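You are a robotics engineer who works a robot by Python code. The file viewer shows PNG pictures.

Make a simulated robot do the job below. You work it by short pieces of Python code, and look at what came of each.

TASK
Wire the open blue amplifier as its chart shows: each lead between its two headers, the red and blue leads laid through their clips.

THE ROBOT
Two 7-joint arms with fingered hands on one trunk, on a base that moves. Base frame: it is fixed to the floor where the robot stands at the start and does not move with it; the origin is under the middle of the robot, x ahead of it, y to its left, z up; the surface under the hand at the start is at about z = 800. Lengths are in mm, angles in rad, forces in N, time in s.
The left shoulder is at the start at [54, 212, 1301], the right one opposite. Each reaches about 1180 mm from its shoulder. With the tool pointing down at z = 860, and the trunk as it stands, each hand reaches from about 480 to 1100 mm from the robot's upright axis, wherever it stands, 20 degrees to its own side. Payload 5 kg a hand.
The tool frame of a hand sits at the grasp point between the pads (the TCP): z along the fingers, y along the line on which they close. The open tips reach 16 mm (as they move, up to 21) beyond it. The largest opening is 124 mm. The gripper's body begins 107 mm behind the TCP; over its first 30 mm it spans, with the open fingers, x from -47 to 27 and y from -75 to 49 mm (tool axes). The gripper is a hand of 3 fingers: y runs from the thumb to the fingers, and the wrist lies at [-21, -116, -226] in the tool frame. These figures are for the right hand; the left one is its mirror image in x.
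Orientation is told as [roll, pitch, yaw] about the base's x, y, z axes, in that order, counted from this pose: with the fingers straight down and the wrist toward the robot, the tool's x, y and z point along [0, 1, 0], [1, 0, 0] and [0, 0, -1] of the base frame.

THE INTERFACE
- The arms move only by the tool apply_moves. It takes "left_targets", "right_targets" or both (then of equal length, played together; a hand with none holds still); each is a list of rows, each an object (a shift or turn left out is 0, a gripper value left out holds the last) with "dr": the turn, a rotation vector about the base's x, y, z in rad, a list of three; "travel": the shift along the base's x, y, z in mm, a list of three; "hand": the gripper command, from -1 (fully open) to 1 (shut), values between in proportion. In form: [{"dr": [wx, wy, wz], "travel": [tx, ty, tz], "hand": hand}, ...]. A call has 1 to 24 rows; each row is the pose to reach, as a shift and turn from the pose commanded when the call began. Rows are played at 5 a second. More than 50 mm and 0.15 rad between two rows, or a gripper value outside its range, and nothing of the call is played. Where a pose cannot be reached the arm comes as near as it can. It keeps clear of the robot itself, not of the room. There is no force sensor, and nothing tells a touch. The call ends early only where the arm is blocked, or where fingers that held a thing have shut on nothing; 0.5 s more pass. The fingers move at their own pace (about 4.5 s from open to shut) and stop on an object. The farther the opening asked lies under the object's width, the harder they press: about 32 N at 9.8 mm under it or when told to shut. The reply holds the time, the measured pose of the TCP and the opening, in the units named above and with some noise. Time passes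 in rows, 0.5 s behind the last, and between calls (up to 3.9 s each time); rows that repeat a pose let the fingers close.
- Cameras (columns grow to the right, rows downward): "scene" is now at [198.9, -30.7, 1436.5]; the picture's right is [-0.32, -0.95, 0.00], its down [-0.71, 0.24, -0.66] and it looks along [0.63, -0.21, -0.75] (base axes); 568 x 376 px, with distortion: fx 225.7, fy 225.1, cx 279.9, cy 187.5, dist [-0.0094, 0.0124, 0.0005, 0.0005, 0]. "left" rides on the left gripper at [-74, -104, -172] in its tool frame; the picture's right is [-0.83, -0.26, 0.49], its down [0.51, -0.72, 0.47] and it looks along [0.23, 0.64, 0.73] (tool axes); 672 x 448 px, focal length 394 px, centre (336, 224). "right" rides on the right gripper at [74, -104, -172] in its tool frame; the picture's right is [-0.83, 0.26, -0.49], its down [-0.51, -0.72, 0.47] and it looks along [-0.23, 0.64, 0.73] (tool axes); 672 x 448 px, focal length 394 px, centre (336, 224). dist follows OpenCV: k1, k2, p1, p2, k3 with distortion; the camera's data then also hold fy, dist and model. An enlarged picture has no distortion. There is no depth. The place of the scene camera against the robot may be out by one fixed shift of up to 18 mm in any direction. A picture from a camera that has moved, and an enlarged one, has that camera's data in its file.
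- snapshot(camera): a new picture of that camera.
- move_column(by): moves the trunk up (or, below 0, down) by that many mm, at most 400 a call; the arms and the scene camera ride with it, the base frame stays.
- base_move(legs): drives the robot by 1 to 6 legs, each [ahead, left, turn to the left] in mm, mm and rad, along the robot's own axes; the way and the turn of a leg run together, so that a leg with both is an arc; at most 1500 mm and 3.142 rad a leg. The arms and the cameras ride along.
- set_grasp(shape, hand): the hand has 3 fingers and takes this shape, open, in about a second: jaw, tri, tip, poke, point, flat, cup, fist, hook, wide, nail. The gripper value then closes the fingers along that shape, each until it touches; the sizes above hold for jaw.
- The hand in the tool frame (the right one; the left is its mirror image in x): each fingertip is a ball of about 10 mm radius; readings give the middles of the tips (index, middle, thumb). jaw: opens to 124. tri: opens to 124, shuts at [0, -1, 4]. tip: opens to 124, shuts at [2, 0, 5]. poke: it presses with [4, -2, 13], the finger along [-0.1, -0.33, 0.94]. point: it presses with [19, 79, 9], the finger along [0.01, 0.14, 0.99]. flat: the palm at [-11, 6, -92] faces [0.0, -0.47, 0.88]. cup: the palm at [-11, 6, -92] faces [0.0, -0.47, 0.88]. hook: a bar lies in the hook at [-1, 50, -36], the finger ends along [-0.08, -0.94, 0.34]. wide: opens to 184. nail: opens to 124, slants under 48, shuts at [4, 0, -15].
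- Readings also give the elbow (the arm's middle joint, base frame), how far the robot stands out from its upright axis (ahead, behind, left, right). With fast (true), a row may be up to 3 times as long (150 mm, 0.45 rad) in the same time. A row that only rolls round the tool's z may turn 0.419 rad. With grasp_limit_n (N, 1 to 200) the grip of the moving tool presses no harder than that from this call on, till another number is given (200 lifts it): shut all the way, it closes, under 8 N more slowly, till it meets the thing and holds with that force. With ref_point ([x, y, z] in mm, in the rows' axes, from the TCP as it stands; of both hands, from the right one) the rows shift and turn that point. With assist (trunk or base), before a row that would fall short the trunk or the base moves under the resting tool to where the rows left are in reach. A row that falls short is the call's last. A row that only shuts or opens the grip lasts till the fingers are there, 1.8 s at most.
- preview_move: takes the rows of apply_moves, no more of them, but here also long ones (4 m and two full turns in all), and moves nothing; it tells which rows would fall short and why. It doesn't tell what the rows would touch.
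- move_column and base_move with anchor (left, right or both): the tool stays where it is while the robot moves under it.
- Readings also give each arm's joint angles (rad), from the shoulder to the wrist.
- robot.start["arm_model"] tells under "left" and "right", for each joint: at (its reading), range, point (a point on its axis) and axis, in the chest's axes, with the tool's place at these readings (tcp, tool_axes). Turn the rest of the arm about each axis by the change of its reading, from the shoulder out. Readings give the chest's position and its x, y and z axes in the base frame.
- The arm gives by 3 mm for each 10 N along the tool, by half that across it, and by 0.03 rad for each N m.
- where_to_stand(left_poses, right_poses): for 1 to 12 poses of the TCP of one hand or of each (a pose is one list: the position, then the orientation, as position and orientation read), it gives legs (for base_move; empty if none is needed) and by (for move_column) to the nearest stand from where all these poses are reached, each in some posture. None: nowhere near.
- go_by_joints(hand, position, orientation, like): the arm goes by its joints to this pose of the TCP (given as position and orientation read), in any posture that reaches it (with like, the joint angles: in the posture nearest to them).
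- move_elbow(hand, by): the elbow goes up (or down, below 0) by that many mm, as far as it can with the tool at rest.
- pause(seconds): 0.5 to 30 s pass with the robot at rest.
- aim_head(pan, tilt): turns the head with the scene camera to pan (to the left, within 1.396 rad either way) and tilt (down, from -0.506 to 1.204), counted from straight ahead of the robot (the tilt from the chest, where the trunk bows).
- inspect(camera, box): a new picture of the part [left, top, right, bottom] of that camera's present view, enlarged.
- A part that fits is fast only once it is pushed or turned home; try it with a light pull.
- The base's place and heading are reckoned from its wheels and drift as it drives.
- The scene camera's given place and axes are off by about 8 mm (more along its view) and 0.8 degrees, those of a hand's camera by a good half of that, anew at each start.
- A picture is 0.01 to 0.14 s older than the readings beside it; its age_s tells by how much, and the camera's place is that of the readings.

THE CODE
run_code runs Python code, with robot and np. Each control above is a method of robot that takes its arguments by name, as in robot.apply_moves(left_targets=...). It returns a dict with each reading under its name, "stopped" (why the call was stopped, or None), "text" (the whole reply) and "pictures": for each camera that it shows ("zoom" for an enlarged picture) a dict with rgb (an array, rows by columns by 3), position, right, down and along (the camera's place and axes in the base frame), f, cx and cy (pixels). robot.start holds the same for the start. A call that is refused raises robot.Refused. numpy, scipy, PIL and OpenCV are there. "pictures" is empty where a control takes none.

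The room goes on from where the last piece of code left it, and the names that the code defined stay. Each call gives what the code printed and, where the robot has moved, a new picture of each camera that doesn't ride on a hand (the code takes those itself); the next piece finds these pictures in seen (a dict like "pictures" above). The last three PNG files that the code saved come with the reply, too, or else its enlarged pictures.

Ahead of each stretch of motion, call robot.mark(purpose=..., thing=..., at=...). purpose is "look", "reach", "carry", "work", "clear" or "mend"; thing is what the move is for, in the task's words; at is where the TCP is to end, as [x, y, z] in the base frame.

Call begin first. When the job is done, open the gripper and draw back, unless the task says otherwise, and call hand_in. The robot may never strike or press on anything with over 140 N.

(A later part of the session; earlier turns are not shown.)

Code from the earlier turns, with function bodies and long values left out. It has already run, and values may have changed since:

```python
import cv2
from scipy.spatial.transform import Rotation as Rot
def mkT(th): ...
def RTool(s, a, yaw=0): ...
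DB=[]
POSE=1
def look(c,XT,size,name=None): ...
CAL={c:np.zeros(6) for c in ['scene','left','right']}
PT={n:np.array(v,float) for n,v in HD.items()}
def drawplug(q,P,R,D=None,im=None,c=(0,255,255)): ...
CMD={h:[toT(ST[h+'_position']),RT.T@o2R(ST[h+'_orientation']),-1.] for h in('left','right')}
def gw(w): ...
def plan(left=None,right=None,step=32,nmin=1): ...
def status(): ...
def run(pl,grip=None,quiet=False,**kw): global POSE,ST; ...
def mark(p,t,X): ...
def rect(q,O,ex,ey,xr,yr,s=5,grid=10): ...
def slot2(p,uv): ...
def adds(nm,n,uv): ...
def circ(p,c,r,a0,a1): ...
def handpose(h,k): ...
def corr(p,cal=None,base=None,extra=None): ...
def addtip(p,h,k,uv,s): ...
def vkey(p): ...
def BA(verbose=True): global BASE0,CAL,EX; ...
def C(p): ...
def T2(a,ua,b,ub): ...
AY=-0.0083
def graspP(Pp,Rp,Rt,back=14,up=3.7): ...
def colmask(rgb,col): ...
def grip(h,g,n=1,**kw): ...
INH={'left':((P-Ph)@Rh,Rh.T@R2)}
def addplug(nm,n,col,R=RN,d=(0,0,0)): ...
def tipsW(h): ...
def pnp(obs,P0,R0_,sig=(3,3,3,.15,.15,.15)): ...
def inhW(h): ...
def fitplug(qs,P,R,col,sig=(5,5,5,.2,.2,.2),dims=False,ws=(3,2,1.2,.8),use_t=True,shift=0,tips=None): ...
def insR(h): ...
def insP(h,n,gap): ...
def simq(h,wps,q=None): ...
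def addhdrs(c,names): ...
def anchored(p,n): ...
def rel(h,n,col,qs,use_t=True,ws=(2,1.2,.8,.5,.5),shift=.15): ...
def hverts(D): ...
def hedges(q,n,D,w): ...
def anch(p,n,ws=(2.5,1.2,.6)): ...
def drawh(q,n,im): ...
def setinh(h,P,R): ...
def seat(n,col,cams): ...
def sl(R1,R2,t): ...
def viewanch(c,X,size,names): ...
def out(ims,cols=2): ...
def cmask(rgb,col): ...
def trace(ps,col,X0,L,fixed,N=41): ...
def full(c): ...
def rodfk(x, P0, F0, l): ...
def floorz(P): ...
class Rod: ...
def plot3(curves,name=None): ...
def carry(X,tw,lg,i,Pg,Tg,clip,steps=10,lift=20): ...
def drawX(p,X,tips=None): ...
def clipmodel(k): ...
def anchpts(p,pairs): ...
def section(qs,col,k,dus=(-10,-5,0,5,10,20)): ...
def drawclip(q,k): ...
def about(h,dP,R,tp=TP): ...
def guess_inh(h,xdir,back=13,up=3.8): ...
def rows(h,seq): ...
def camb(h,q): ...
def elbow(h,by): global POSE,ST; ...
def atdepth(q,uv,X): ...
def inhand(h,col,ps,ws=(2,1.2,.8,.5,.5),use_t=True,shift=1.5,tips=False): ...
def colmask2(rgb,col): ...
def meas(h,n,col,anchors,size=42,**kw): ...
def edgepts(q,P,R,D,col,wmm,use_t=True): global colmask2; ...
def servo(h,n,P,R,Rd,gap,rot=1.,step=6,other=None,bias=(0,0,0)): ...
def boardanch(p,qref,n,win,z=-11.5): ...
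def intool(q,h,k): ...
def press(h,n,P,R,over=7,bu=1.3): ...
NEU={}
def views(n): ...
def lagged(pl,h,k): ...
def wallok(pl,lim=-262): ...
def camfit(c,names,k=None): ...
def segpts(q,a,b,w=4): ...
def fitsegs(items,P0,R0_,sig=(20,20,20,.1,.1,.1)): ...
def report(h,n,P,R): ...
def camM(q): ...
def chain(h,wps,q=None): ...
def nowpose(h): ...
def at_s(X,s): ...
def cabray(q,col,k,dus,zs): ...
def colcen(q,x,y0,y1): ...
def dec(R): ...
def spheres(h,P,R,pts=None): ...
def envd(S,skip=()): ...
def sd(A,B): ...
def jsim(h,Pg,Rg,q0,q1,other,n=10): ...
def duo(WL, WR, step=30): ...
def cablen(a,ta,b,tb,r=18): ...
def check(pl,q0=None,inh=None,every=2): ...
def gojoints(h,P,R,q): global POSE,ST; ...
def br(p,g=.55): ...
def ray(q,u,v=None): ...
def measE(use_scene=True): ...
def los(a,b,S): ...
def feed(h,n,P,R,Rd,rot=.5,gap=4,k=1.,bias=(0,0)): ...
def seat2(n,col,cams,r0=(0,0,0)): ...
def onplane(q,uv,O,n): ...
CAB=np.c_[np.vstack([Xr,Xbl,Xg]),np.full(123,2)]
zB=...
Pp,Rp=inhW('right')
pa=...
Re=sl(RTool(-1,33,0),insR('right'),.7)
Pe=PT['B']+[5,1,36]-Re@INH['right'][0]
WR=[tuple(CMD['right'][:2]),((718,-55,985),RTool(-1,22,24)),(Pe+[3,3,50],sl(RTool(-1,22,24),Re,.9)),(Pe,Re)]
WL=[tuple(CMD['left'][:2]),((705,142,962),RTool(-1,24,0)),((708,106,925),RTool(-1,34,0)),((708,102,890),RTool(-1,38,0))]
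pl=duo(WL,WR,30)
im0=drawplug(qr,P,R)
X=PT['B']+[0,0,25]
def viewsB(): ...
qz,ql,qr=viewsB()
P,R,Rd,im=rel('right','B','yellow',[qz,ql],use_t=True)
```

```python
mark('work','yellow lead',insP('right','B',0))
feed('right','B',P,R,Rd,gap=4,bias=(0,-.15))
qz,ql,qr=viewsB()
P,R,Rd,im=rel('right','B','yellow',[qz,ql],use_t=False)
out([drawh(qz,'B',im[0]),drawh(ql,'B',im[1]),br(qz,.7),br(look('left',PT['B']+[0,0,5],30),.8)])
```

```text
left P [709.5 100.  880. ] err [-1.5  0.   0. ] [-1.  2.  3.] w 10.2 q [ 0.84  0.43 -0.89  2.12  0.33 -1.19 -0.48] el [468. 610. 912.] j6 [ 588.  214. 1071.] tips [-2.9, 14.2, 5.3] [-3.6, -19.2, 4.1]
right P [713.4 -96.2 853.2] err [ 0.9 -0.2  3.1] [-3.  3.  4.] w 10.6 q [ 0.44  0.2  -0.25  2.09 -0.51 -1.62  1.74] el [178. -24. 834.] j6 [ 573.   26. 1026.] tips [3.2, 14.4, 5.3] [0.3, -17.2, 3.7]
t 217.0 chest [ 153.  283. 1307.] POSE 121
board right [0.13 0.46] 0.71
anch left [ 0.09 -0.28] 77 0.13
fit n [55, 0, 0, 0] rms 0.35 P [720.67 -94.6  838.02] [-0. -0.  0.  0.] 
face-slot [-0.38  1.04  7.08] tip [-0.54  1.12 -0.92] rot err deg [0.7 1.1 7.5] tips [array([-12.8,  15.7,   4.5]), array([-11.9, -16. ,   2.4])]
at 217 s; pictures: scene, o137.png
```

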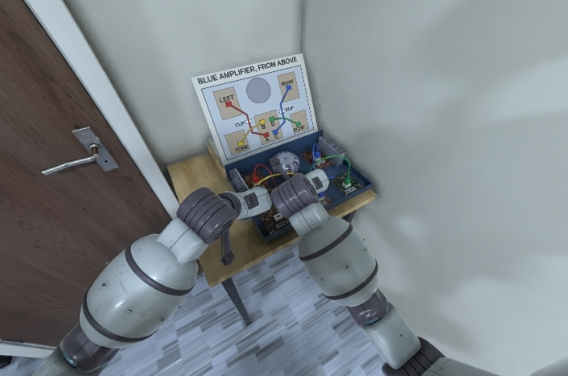

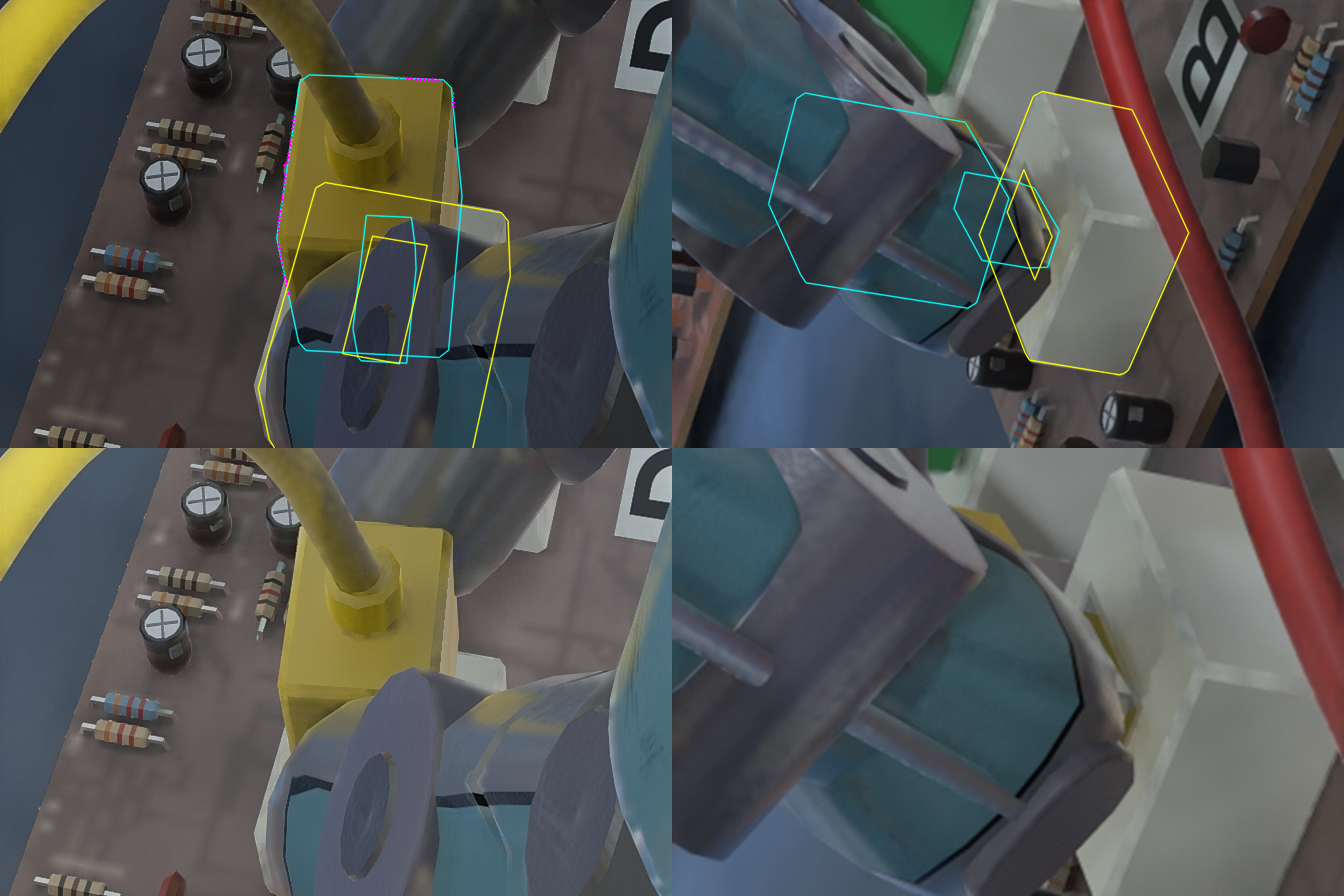

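```python
Ph,Rh=handpose('right',POSE);dR=mkT(np.radians(-4));tip=PT['B'].copy();NEU['right']=NEU['right']+dR@(Ph-tip)-(Ph-tip)+[-0.3,0,0];Rn=dR@CMD['right'][1]
run({'right':[(NEU['right']+[0,0,z],Rn) for z in(4,2.5,0)]})
qz,ql,qr=viewsB()
def fitin(n,col,qs,g,r0=(0,0,0),s=-1):
    x=np.array([0,0,-1.]);y=mkT(AY)@[0,s,0];Rd=np.stack([x,y,np.cross(x,y)],1)
    P,R,_,im=fitplug(qs,PT[n]+[0,0,g],Rot.from_rotvec(np.radians(r0)).as_matrix()@Rd,col,sig=(.2,.05,3,.03,.03,.1),ws=(2.5,1.5,.8,.5),use_t=False,shift=.1);report('right' if s<0 else 'left',n,P,R);return P,R,Rd,im
P,R,Rd,im=fitin('B','yellow',[qz],4.5,(0,0,2))
out([drawh(qz,'B',im[0]),drawh(ql,'B',drawplug(ql,P,R)),br(qz,.7),br(look('left',PT['B']+[0,0,5],30),.8)])
```

```text
left P [710.2  99.5 880.6] err [-0.8 -0.5  0.6] [ 1. -1. -1.] w 10.9 q [ 0.84  0.43 -0.89  2.12  0.33 -1.19 -0.48] el [468. 610. 912.] j6 [ 590.  216. 1072.] tips [-2.9, 14.2, 5.3] [-3.6, -19.2, 4.1]
right P [711.5 -95.3 851.3] err [-0.7  0.2  5.2] [-2. -1.  1.] w 10.8 q [ 0.47  0.22 -0.3   2.07 -0.53 -1.69  1.83] el [186. -38. 838.] j6 [ 583.   38. 1025.] tips [4.7, 14.6, 6.0] [-0.3, -15.7, 2.9]
t 218.3 chest [ 155.  285. 1308.] POSE 122
board right [0.86 0.84] 0.73
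anch left [ 0.4 -0.4] 108 0.08
fit n [59, 0] rms 0.43 P [720.87 -95.64 835.76] [-0. -0.] 
face-slot [-0.18 -0.    4.82] tip [ 0.22 -0.01 -3.17] rot err deg [-0.2 -2.9  4.7] tips [array([-13.5,  14.8,   4.3]), array([-13.2, -16.1,   4.3])]
at 218 s; pictures: scene, o138.png
```

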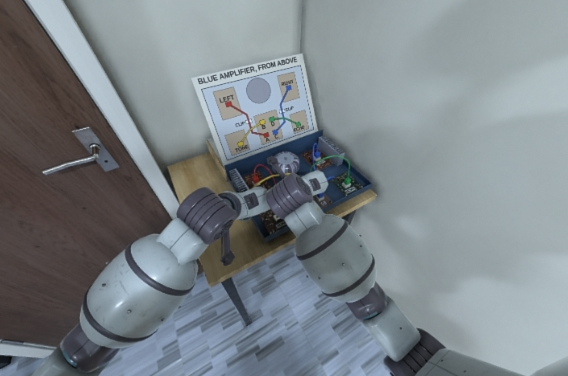

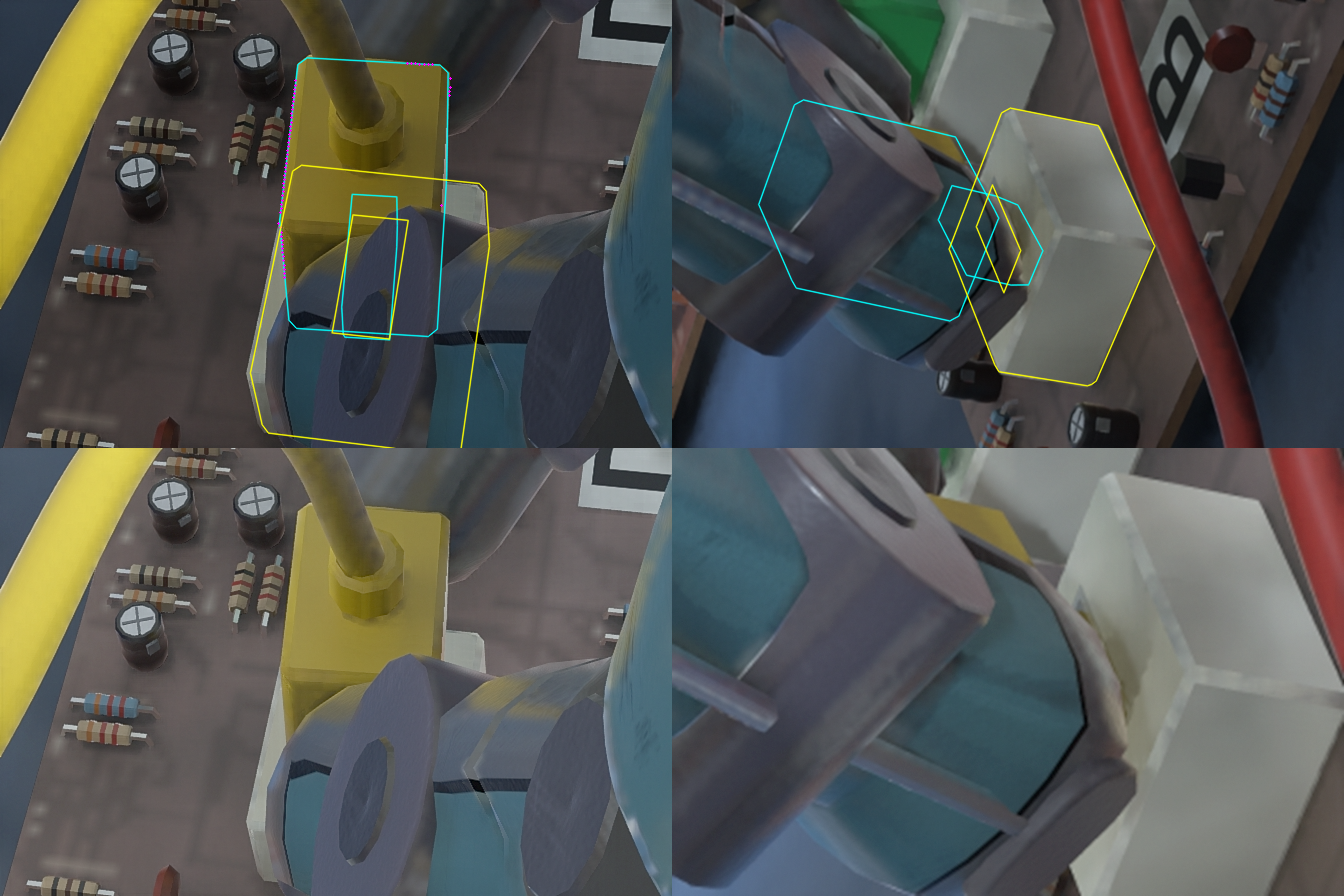

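```python
dR=Rot.from_rotvec(np.radians([0,2,-2])).as_matrix();NEU['right']=NEU['right']+[0.8,0.2,0]
run(plan(right=[(NEU['right']+[2.0,0,-7.5],dR@CMD['right'][1])],step=4))
qz,ql,qr=viewsB()
P,R,Rd,im=fitin('B','yellow',[qz],0.5,(0,0,2))
out([drawh(qz,'B',im[0]),drawh(ql,'B',drawplug(ql,P,R)),br(qz,.7),br(look('left',PT['B']+[0,-10,12],50),.8)])
```

```text
left P [709.8  99.4 881. ] err [-1.2 -0.6  1. ] [ 1. -1. -1.] w 10.9 q [ 0.84  0.43 -0.89  2.12  0.33 -1.19 -0.48] el [468. 610. 912.] j6 [ 588.  215. 1072.] tips [-2.9, 14.2, 5.3] [-1.8, -18.5, 3.6]
right P [711.7 -94.  845.1] err [-3.3  1.4  6.5] [  2. -10.   4.] w 10.7 q [ 0.48  0.2  -0.3   2.04 -0.55 -1.72  1.83] el [196. -29. 839.] j6 [ 591.   42. 1021.] tips [4.7, 14.6, 6.0] [-0.3, -15.7, 2.9]
t 219.4 chest [ 153.  284. 1308.] POSE 123
board right [2.13 1.79] 0.73
anch left [ 0.36 -0.29] 82 0.05
fit n [58, 0] rms 0.41 P [721.15 -95.63 829.67] [ 0. -0.] 
face-slot [ 0.1   0.01 -1.27] tip [-0.12 -0.01 -9.27] rot err deg [-0.1  1.6  2.2] tips [array([-12.9,  13.7,   5.3]), array([-12.6, -17.1,   5.6])]
at 219 s; pictures: scene, o139.png
```

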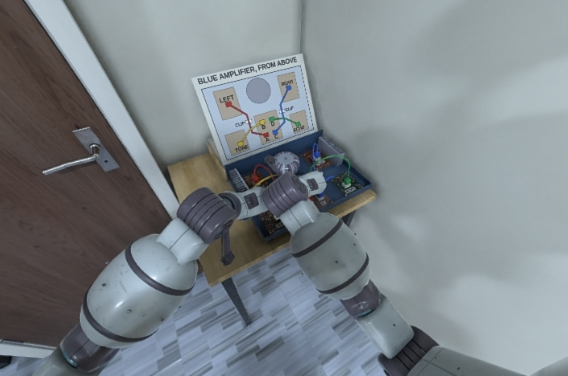

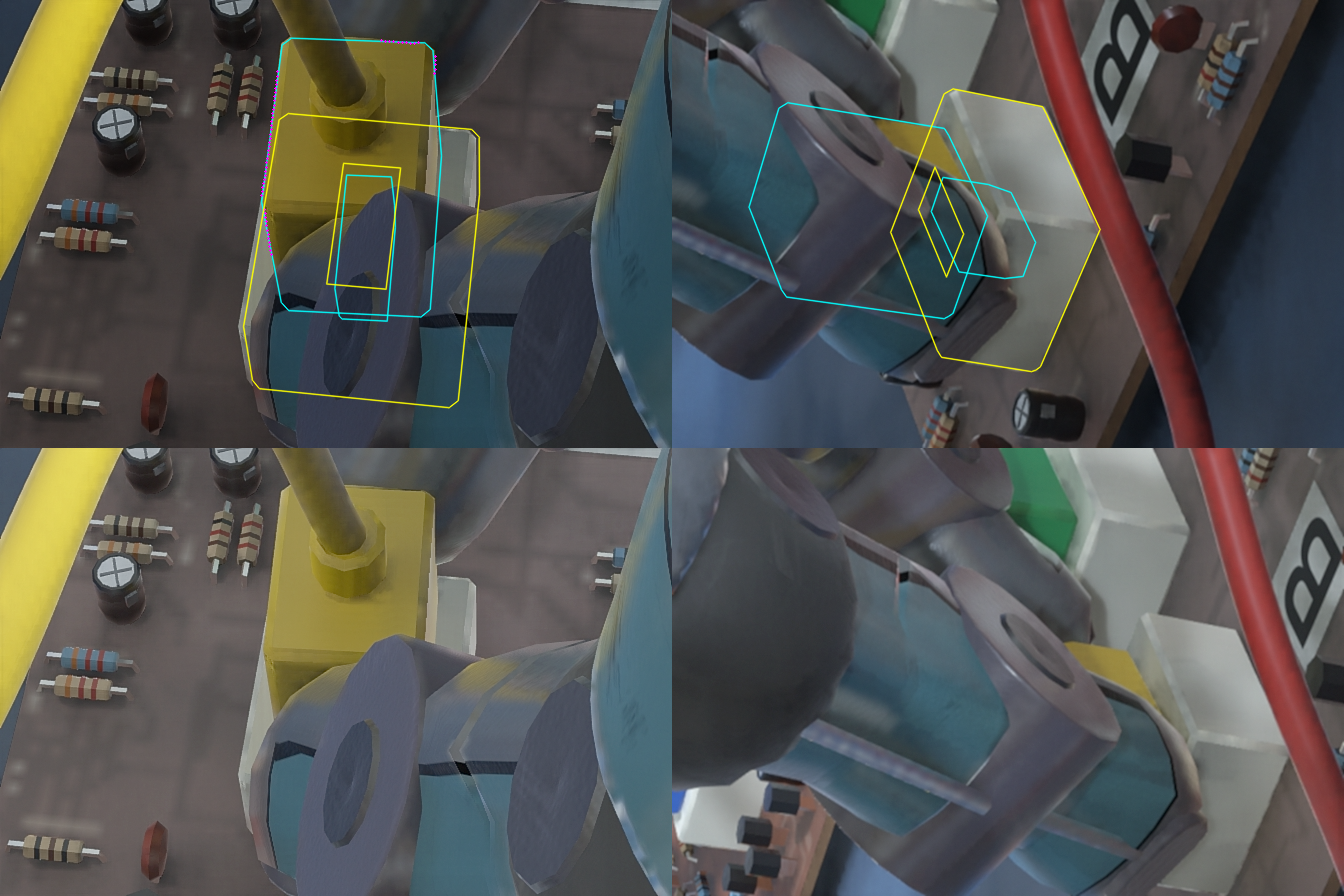

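```python
NEU['right']=np.array([712.6,-95.0,845.2])
run(plan(right=[(NEU['right']+[0,0,1.2],None)],step=4.5))
qz,ql,qr=viewsB()
P,R,Rd,im=fitin('B','yellow',[qz,ql],0,(0,0,2))
out([drawh(qz,'B',im[0]),drawh(ql,'B',im[1]),br(qz,.7),br(look('left',PT['B']+[0,0,5],30),.8)])
```

```text
left P [711.1 100.8 880.2] err [0.1 0.8 0.2] [ 1. -1. -1.] w 10.9 q [ 0.84  0.43 -0.89  2.12  0.33 -1.19 -0.48] el [468. 610. 912.] j6 [ 590.  215. 1072.] tips [-2.9, 14.2, 5.3] [-1.8, -18.5, 3.6]
right P [712.2 -94.3 845.6] err [-0.4  0.7 -0.8] [ 5. -1. -1.] w 10.8 q [ 0.49  0.21 -0.3   2.04 -0.55 -1.74  1.84] el [200. -34. 837.] j6 [ 595.   42. 1024.] tips [4.7, 14.6, 6.0] [-1.0, -16.3, 3.6]
t 220.2 chest [ 155.  283. 1308.] POSE 124
board right [1.49 1.09] 0.72
anch left [0.85 0.12] 85 0.06
fit n [53, 0, 22, 0] rms 0.53 P [721.04 -95.64 830.39] [ 0.1 -0.1  0.   0.1] 
face-slot [-0.01  0.   -0.55] tip [-0.2  -0.28 -8.55] rot err deg [-2.   1.4  2.5] tips [array([-12.7,  14.9,   4.6]), array([-12.6, -16.6,   4.7])]
at 220 s; pictures: scene, o140.png
```

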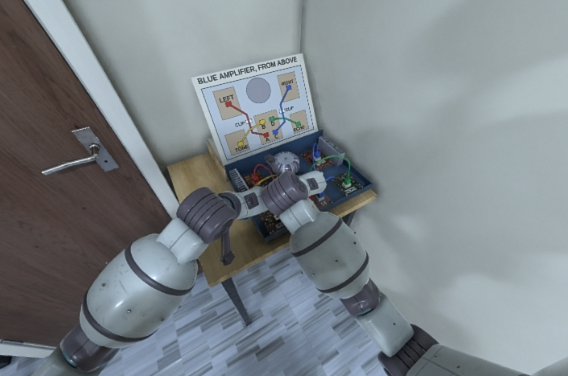

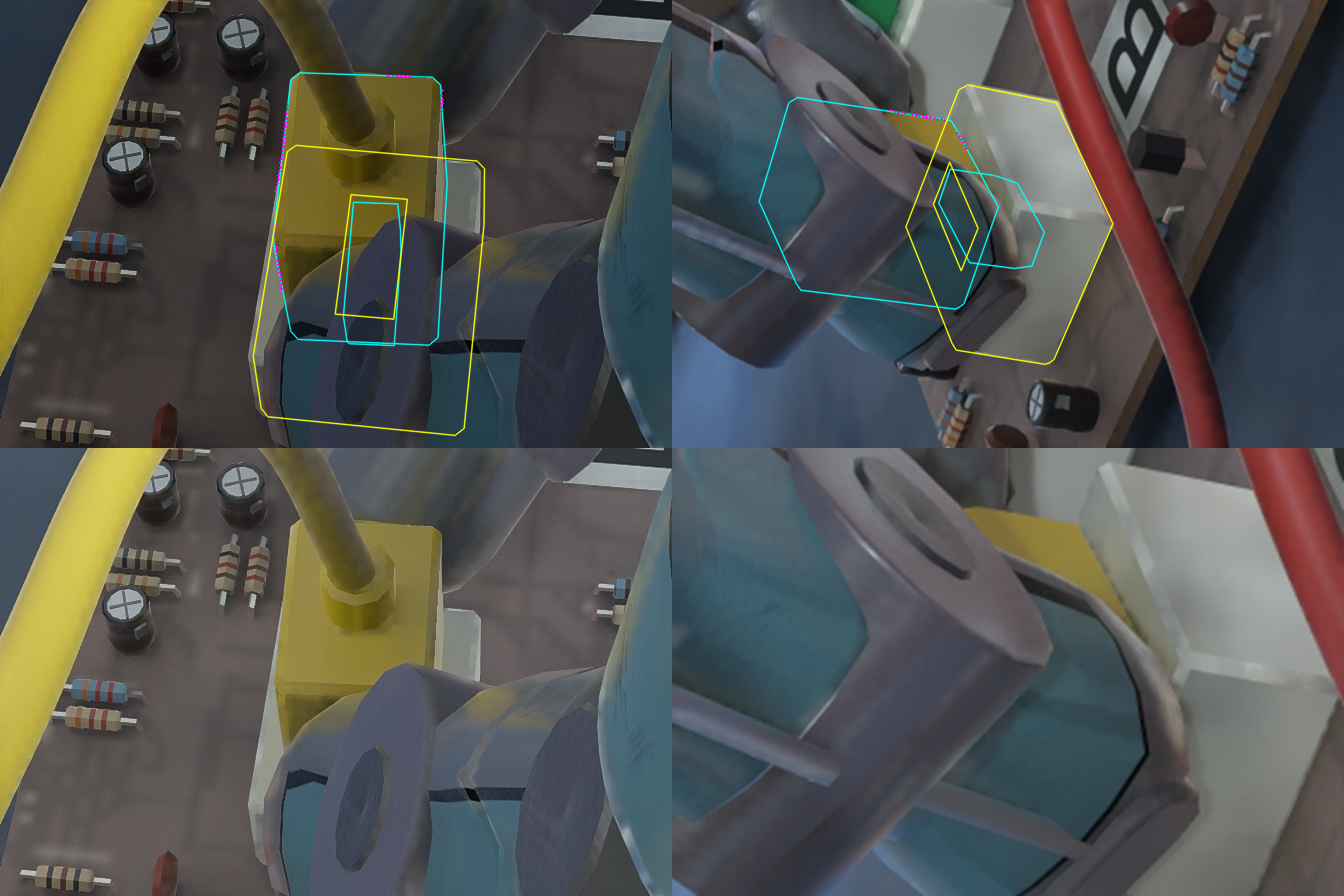

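```python
mark('clear','yellow lead',(585,-190,985))
run(plan(right=[(NEU['right']+[0,0.7,-0.8],None)],nmin=4),grip={'right':gw(20)})
Pr,Rr=CMD['right'][:2];Pl,Rl=CMD['left'][:2];RD=insR('left');PD=insP('left','TONE',26)
WR=[(Pr,Rr),(Pr+[-6,0.5,16],Rr),(Pr+[-28,1,75],Rr),((640,-112,972),RTool(-1,30,6)),((585,-190,985),RTool(-1,28,25)),((585,-190,985),RTool(-1,28,25))]
WL=[(Pl,Rl),(Pl,Rl),(Pl,Rl),(Pl+[-8,-10,5],Rl),((664,38,892),RD),(PD,RD)]
pl=duo(WL,WR,24);check(pl);print([sd(spheres('right',P_,R_),CAB) for P_,R_ in pl['right']],[sd(spheres('left',P_,R_),CAB) for P_,R_ in pl['left']])
out([look('right',PT['B']+[0,0,15],70),look('left',PT['B']+[0,0,25],110),full('right')])
```

```text
left P [710.9 100.9 880. ] err [-0.1  0.9  0. ] [-0.  0.  1.] w 10.9 q [ 0.84  0.43 -0.89  2.12  0.33 -1.19 -0.48] el [468. 610. 912.] j6 [ 590.  215. 1071.] tips [-2.9, 14.2, 5.3] [-1.8, -18.5, 3.6]
right P [712.5 -95.6 844.1] err [-0.1 -1.3 -0.3] [ 0. -4. -3.] w 20.3 q [ 0.49  0.21 -0.31  2.04 -0.55 -1.74  1.84] el [200. -29. 838.] j6 [ 595.   43. 1023.] tips [1.8, 19.9, 4.8] [0.1, -21.4, 3.2]
t 221.8 chest [ 155.  283. 1308.] POSE 125
0   l[711 100 880] m0.39 el[469 611 912] env(33, 0) r[709 -94 855] m0.25 el[199 -34 838] env(8, 0) gap 8 cable 243
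2   l[711 100 880] m0.39 el[469 611 912] env(33, 0) r[692 -93 902] m0.15 el[210 -39 841] env(55, 0) gap 42 cable 244
4   l[709  98 881] m0.39 el[469 609 911] env(34, 0) r[667 -98 947] m0.10 el[205 -64 847] env(101, 0) gap 79 cable 259
6   l[701  87 886] m0.38 el[468 599 907] env(39, 0) r[ 634 -117  974] m0.10 el[ 176 -102  856] env(128, 0) gap 109 cable 279
8   l[680  60 891] m0.37 el[457 578 895] env(44, 0) r[ 596 -171  983] m0.06 el[ 113 -149  875] env(104, 5) gap 145 cable 305
10   l[659  29 885] m0.39 el[444 552 883] env(39, 0) r[ 585 -190  985] m0.07 el[  86 -168  888] env(80, 5) gap 139 cable 294
11   l[654  22 876] m0.41 el[439 547 879] env(30, 0) r[ 585 -190  985] m0.07 el[  86 -168  888] env(80, 5) gap 134 cable 290
[-2, -2, 6, 21, 38, 56, 68, 75, 80, 83, 83, 83] [125, 125, 125, 125, 124, 122, 118, 110, 99, 89, 79, 72]
at 222 s; pictures: scene, o141.png
```

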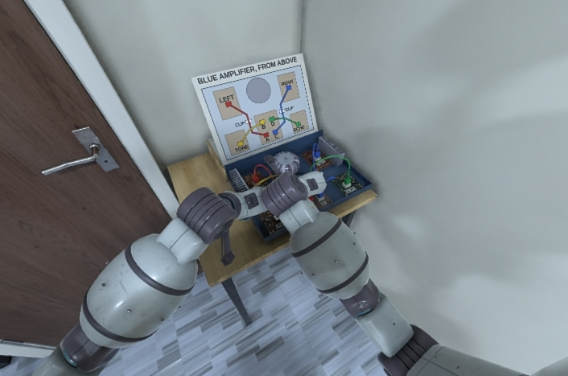

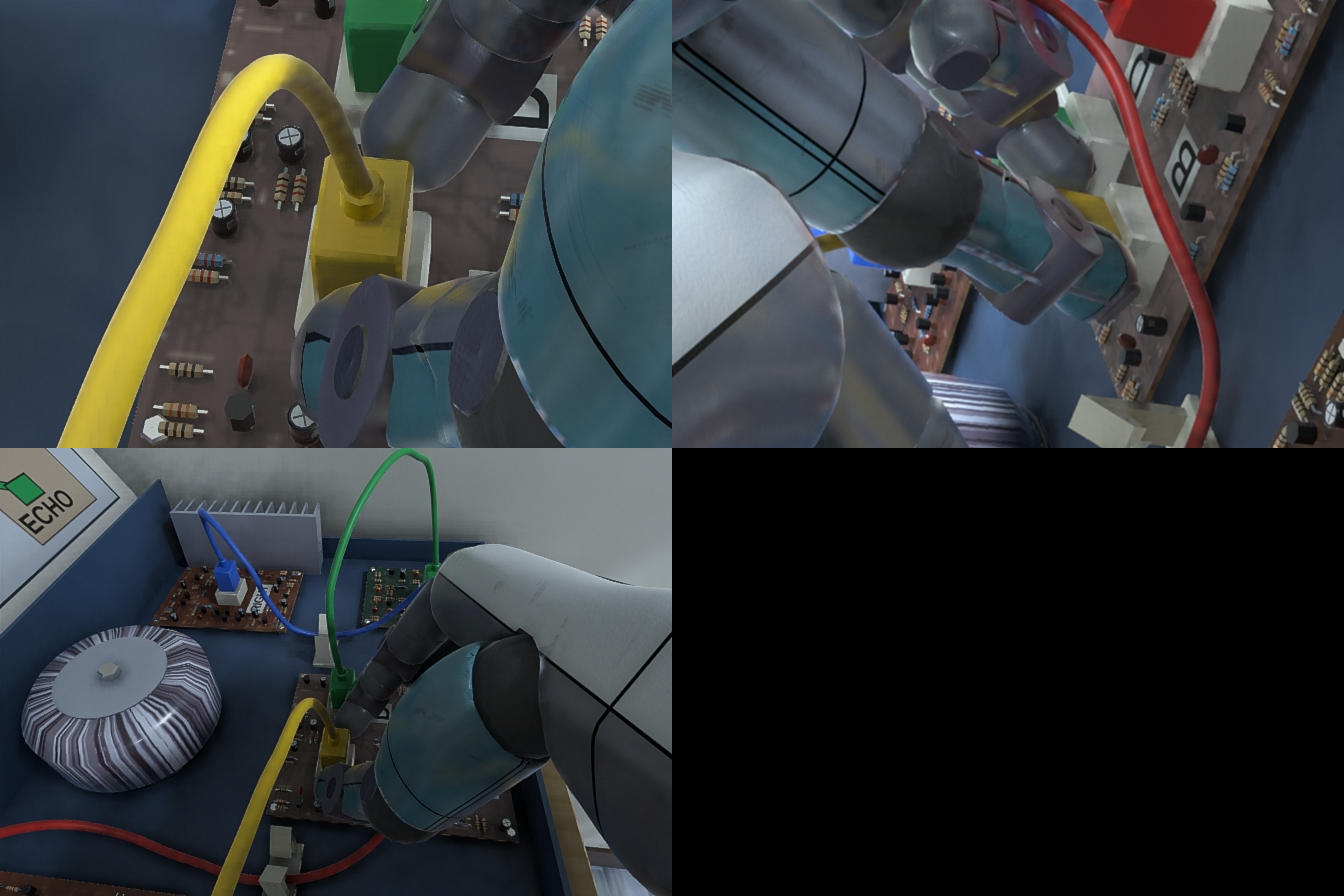

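```python
mark('carry','yellow lead',insP('left','TONE',0))
if wallok(pl):run(pl)
X=PT['TONE']+[0,0,18]
out([look('left',X,60),look('scene',X,120),full('left'),full('right')])
```

```text
min v elbow, wrist [-168. -173.]
left P [654.9  21.6 876.8] err [ 0.5 -0.2  0.6] [-1.  1.  0.] w 10.8 q [ 0.78  0.28 -1.    2.11  0.06 -1.19 -0.43] el [440. 548. 879.] j6 [ 517.  145. 1051.] tips [-2.9, 14.2, 5.3] [-3.2, -19.6, 3.7]
right P [ 584.6 -188.9  984.4] err [-0.4  1.1 -0.6] [ 6. -1. -5.] w 20.4 q [ 0.31  0.48  0.22  2.44  0.24 -1.69  1.21] el [  88. -154.  878.] j6 [ 424. -138. 1173.] tips [2.2, 18.7, 5.0] [0.1, -21.4, 3.2]
t 224.7 chest [ 154.  283. 1308.] POSE 126
at 225 s; pictures: scene, o142.png
```

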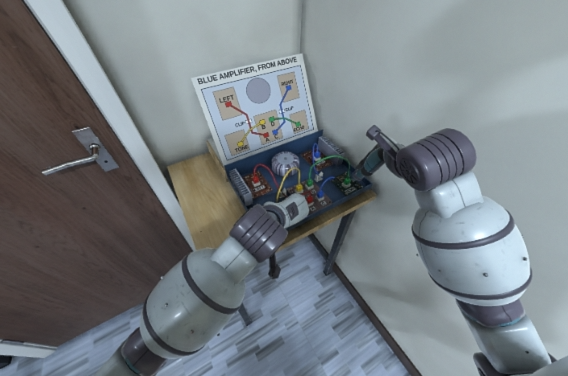

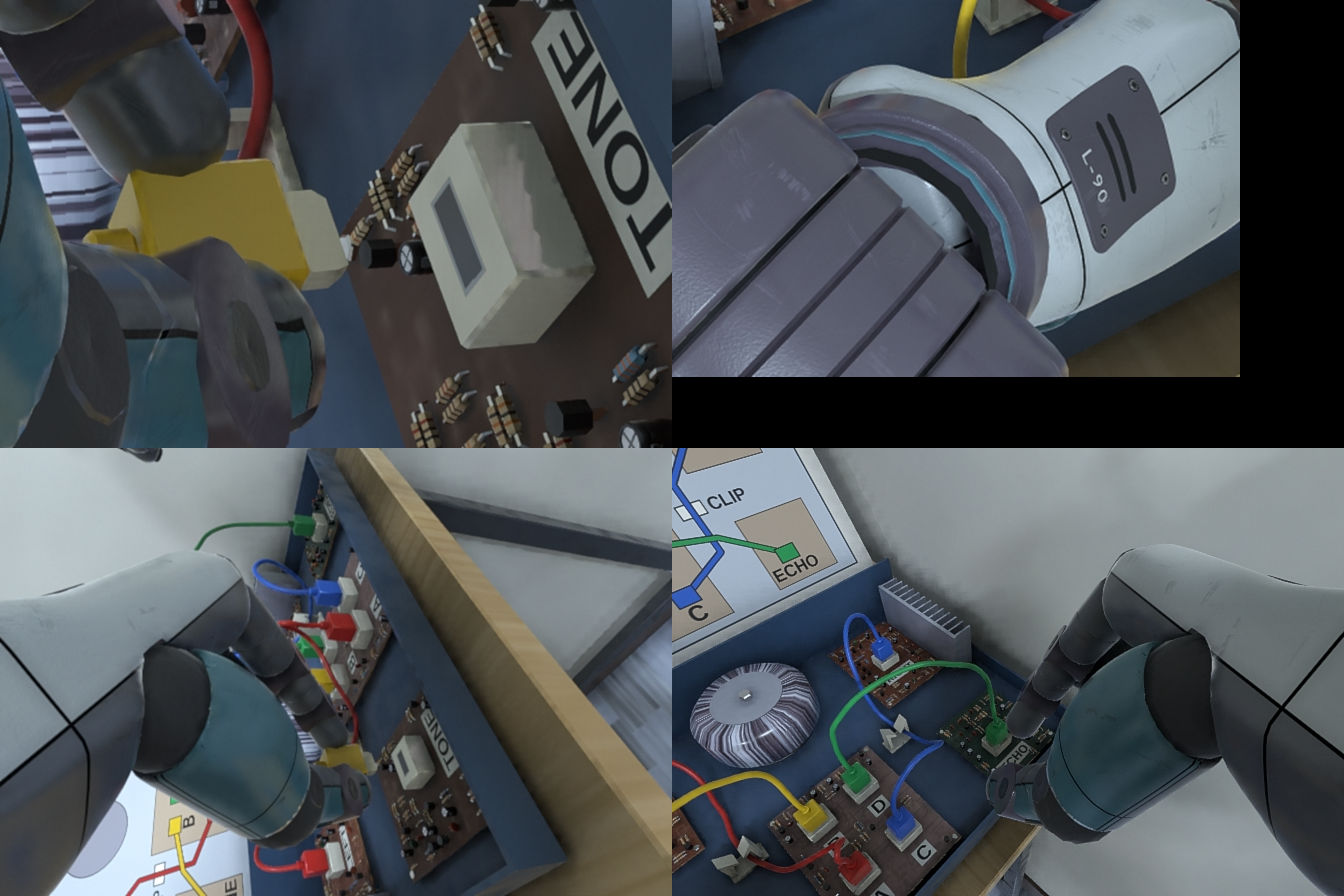

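```python
def measT(use_t=True,names=('TONE','A','C','ECHO','LEFT')):
    ims=camfit('left',list(names));Pp,Rp=inhW('left');p=look('left',Pp+[0,0,2],42)
    q0=corr(p,CAL);P0_,R0x,_,im=fitplug([q0],Pp,Rp,'yellow',sig=(.5,.5,.5,.1,.1,.1),ws=(2,1.2,.8,.5,.5),use_t=use_t)
    print('dist prior',np.linalg.norm(Pp-q0['position']).round(2),'fit',np.linalg.norm(P0_-q0['position']).round(2),[((t-P0_)@R0x).round(1) for t in tipsW('left')])
    _,q=viewanch('left',Pp+[0,0,2],42,['TONE']);M0=np.array([q0['right'],q0['down'],q0['along']]);M=np.array([q['right'],q['down'],q['along']])
    P=q['position']+M.T@(M0@(P0_-q0['position']));R=M.T@M0@R0x;Rd=report('left','TONE',P,R);print('ray',((P-q['position'])/np.linalg.norm(P-q['position'])).round(2))
    Ph,Rh=handpose('left',POSE);measT.inh=((P0_-Ph)@Rh,Rh.T@R0x)
    out([drawh(q,'TONE',im[0]),p]+ims[1:]);return P,R,Rd
INH0=INH['left'];P,R,Rd=measT()
```

```text
camfit left [-0.72 -0.16  0.14 -0.89  0.73 -0.5 ] [150, 101, 95, 94, 98]
fit n [28, 40] rms 0.82 P [662.42  22.7  857.21] [-0.  0.] 
dist prior 224.55 fit 224.6 [array([-12.6,  17.5,   4.4]), array([-15.3, -15.8,   9.7])]
anch left [ 0.03 -0.01] 150 0.07
face-slot [ 0.33 -0.61 26.83] tip [ 0.21 -1.36 18.87] rot err deg [-5.4  0.5 -6.7] tips [array([-12.1,  17.3,   4.7]), array([-14.9, -16. ,   9.9])]
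ray [ 0.79 -0.46 -0.4 ]
at 225 s; pictures: o143.png
```

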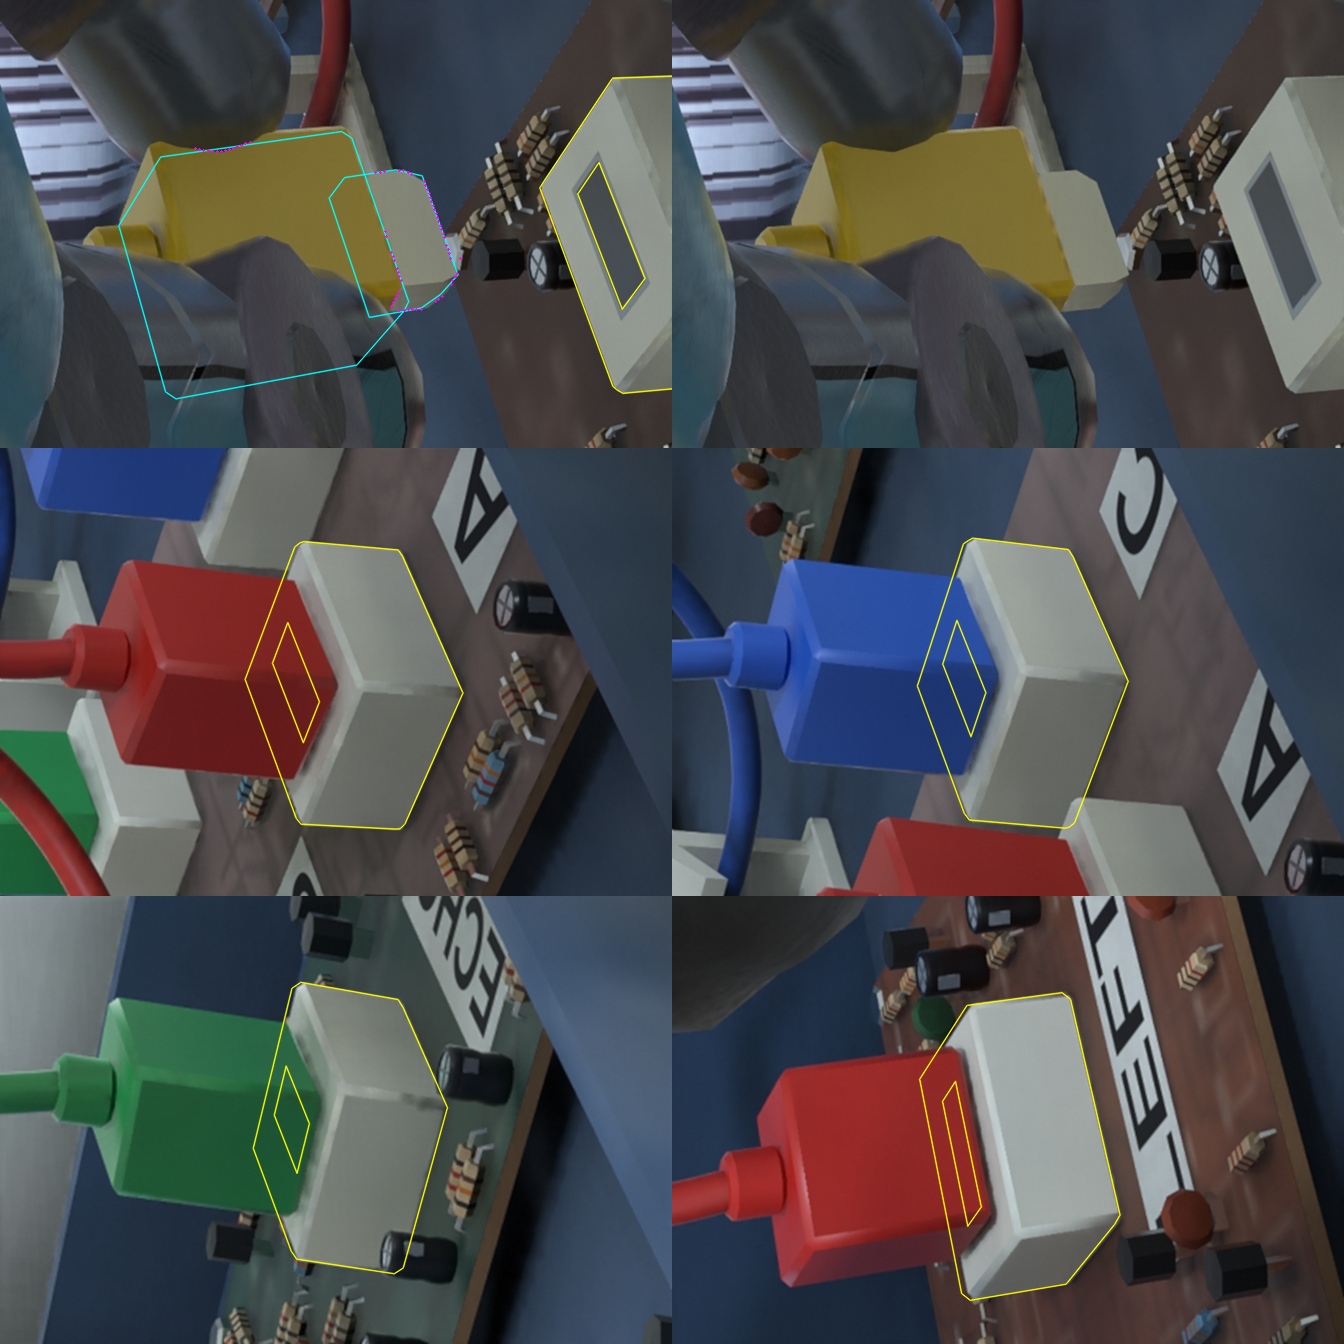

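```python
pT=[z for z in DB if z['pose']==POSE and z['cam']=='left'][-3];print(pT['f'])
out([cv2.resize(br(pT,.8)[100:330,90:480],None,fx=3,fy=3,interpolation=cv2.INTER_CUBIC)],1)
```

```text
2322.9
at 225 s; pictures: o144.png
```

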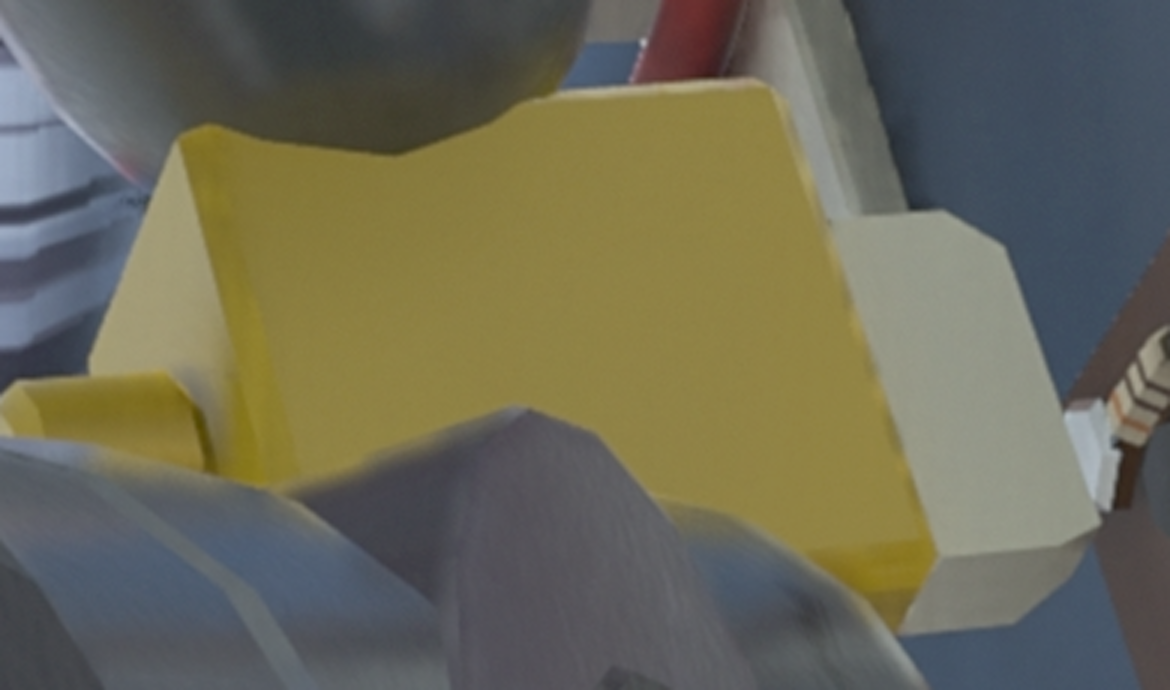

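```python
cv=lambda x,y:(90+x/3,100+y/3)
SB=[(cv(565,92),cv(745,78)),(cv(785,108),cv(825,212)),(cv(842,265),cv(928,520)),(cv(932,570),cv(905,618)),(cv(168,160),cv(96,345))]
STg=[(cv(850,218),cv(935,211)),(cv(1010,262),cv(1058,395)),(cv(915,632),cv(1005,624))]
q0=corr(pT,CAL);INH['left']=INH0;Pp,Rp=inhW('left')
def toD(q,uv):return np.array([(uv[0]-q['cx'])/q['f'],(uv[1]-q['cy'])/q['f']])
NB=[[toD(q0,a) for a in s] for s in SB];NT=[[toD(q0,a) for a in s] for s in STg]
for sg in(20,.4):
    Pa,Ra,im=fitsegs([(q0,SB,STg)],Pp,Rp,sig=(sg,sg,sg,.1,.1,.1));print(np.linalg.norm(Pp-q0['position']),np.linalg.norm(Pa-q0['position']),[((t-Pa)@Ra).round(1) for t in tipsW('left')])
def place(q0,Pa,Ra,n='TONE'):
    _,q=viewanch('left',Pa+[0,0,2],42,[n]);M0=np.array([q0['right'],q0['down'],q0['along']]);M=np.array([q['right'],q['down'],q['along']])
    return q
q=C(pT);z=look('left',PT['TONE']-[0,0,5],48);q['position']=q['position']+anch(z,'TONE')['position']-C(z)['position']
M0=np.array([q0['right'],q0['down'],q0['along']]);M=np.array([q['right'],q['down'],q['along']])
P=q['position']+M.T@(M0@(Pa-q0['position']));R=M.T@M0@Ra;Rd=report('left','TONE',P,R);setinh('left',Pa,Ra);INH0=INH['left']
out([drawh(q,'TONE',im[0])])
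```

```text
rms mm 0.048 sd [0.193 0.122 0.097 0.003 0.003 0.006]
224.54896047678642 223.47233775069537 [array([-13.3,  16.1,   5.4]), array([-13.6, -17.8,   6.5])]
rms mm 0.049 sd [0.183 0.116 0.093 0.003 0.003 0.006]
224.54896047678642 223.6184318602211 [array([-13.4,  16. ,   5.5]), array([-13.6, -17.8,   6.6])]
anch left [ 0.03 -0.01] 150 0.07
face-slot [-0.57 -0.43 27.29] tip [-0.61 -0.58 19.29] rot err deg [-1.1  0.2  0.5] tips [array([-12.9,  15.8,   5.8]), array([-13.1, -18. ,   6.8])]
at 225 s; pictures: o145.png
```

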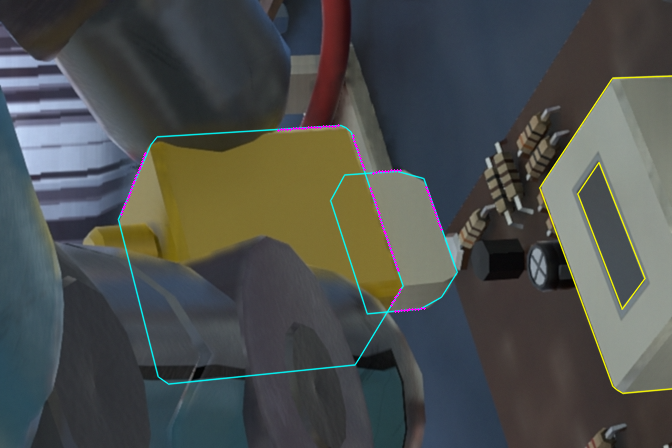

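```python
def measT(tongue=True,names=('TONE','A','C','LEFT'),dd=.3):
    camfit('left',list(names));INH['left']=INH0;Pp,Rp=inhW('left');p=look('left',Pp+[0,0,2],42);q0=corr(p,CAL)
    px=lambda N:[[(q0['cx']+a[0]*q0['f'],q0['cy']+a[1]*q0['f']) for a in s]+[6] for s in N]
    Pa,Ra,im=fitsegs([(q0,px(NB),px(NT) if tongue else[])],Pp,Rp,sig=(.4,.4,.4,.1,.1,.1));print('dist',np.linalg.norm(Pa-q0['position']).round(2))
    q=C(p);z=look('left',PT['TONE']-[0,0,5],48);q['position']=q['position']+anch(z,'TONE')['position']-C(z)['position']
    M0=np.array([q0['right'],q0['down'],q0['along']]);M=np.array([q['right'],q['down'],q['along']])
    P=q['position']+M.T@(M0@(Pa-q0['position']))*(1+dd/224);R=M.T@M0@Ra;Rd=report('left','TONE',P,R)
    out([drawh(q,'TONE',im[0]),br(p,.8)]);return P,R,Rd
servo('left','TONE',P+.3*np.array([.79,-.46,-.4]),R,Rd,10,rot=.6)
P,R,Rd=measT()
```

```text
left P [655.9  22.2 860.1] err [ 1.2 -0.   1.1] [-7. -2.  2.] w 10.7 q [ 0.76  0.29 -1.01  2.08  0.04 -1.15 -0.43] el [433. 553. 878.] j6 [ 517.  144. 1033.] tips [-2.9, 14.2, 5.3] [-3.2, -19.6, 3.7]
right P [ 584.6 -188.7  984.3] err [-0.4  1.3 -0.7] [ 6. -1. -5.] w 20.4 q [ 0.31  0.48  0.22  2.44  0.24 -1.69  1.21] el [  92. -155.  881.] j6 [ 423. -138. 1172.] tips [2.2, 18.7, 5.0] [0.1, -21.4, 3.2]
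t 225.7 chest [ 154.  283. 1308.] POSE 127
camfit left [ 0.18 -0.28  0.37 -1.26  1.05 -0.49] [125, 100, 92, 96]
rms mm 0.185 sd [0.198 0.124 0.101 0.003 0.004 0.006]
dist 223.75
anch left [0.01 0.05] 125 0.04
face-slot [0.52 0.21 9.39] tip [0.54 0.19 1.39] rot err deg [-0.1 -0.1 -0.8] tips [array([-14.1,  15.8,   5.8]), array([-14. , -18. ,   7.5])]
at 226 s; pictures: scene, o146.png
```

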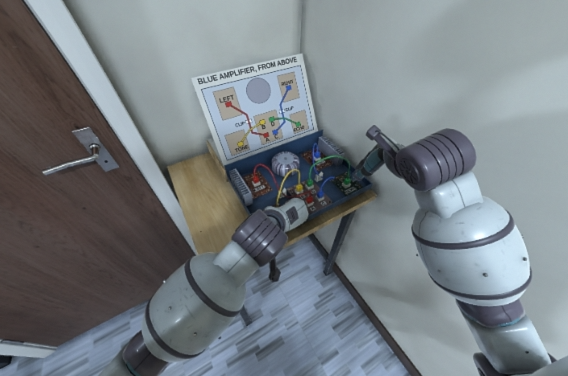

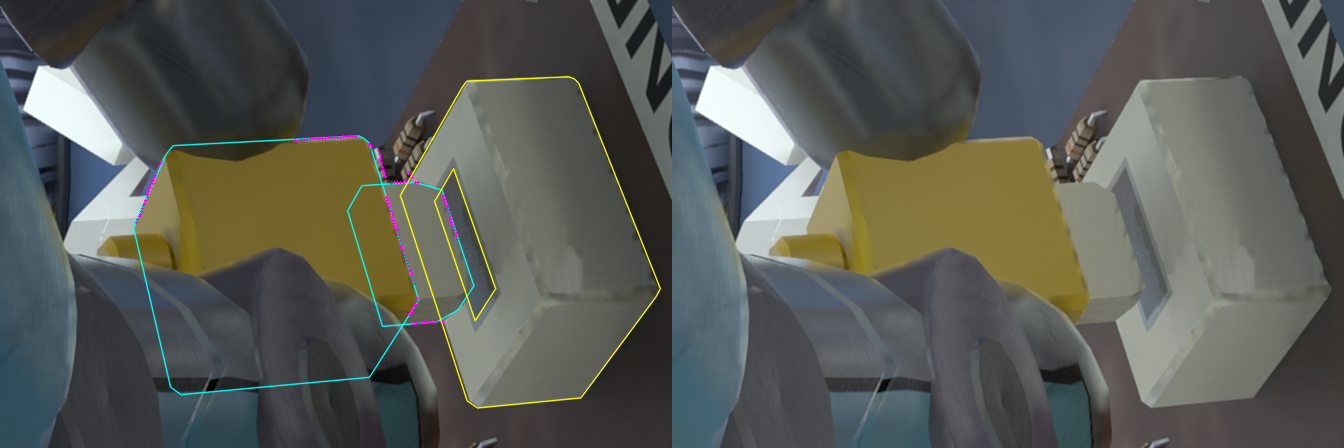

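```python
mark('work','yellow lead',insP('left','TONE',0))
feed('left','TONE',P,R,Rd,gap=3.5,bias=(-.1,0))
P,R,Rd=measT(False)
```

```text
left P [652.9  22.7 854.8] err [-1.2  0.7  1.7] [-7. -4. -3.] w 10.6 q [ 0.76  0.29 -1.01  2.08  0.03 -1.14 -0.42] el [434. 554. 875.] j6 [ 515.  144. 1029.] tips [-2.9, 14.2, 5.3] [-1.9, -18.7, 4.0]
right P [ 584.3 -188.6  984.3] err [-0.7  1.4 -0.7] [ 4. -2. -5.] w 20.4 q [ 0.31  0.48  0.22  2.44  0.24 -1.69  1.21] el [  92. -155.  881.] j6 [ 423. -138. 1173.] tips [2.2, 18.7, 5.0] [0.1, -21.4, 3.2]
t 227.0 chest [ 154.  283. 1308.] POSE 128
camfit left [-0.64 -0.21  0.49 -0.17 -0.03 -0.78] [119, 95, 90, 97]
rms mm 0.342 sd [0.513 0.346 0.229 0.01  0.012 0.017]
dist 219.14
anch left [-0.    0.01] 119 0.04
face-slot [-4.54  2.49  6.16] tip [-4.94  2.77 -1.83] rot err deg [ 2.3  2.7 11.7] tips [array([-12.2,  16.4,   6.8]), array([-11.6, -15.9,   0.2])]
at 227 s; pictures: scene, o147.png
```

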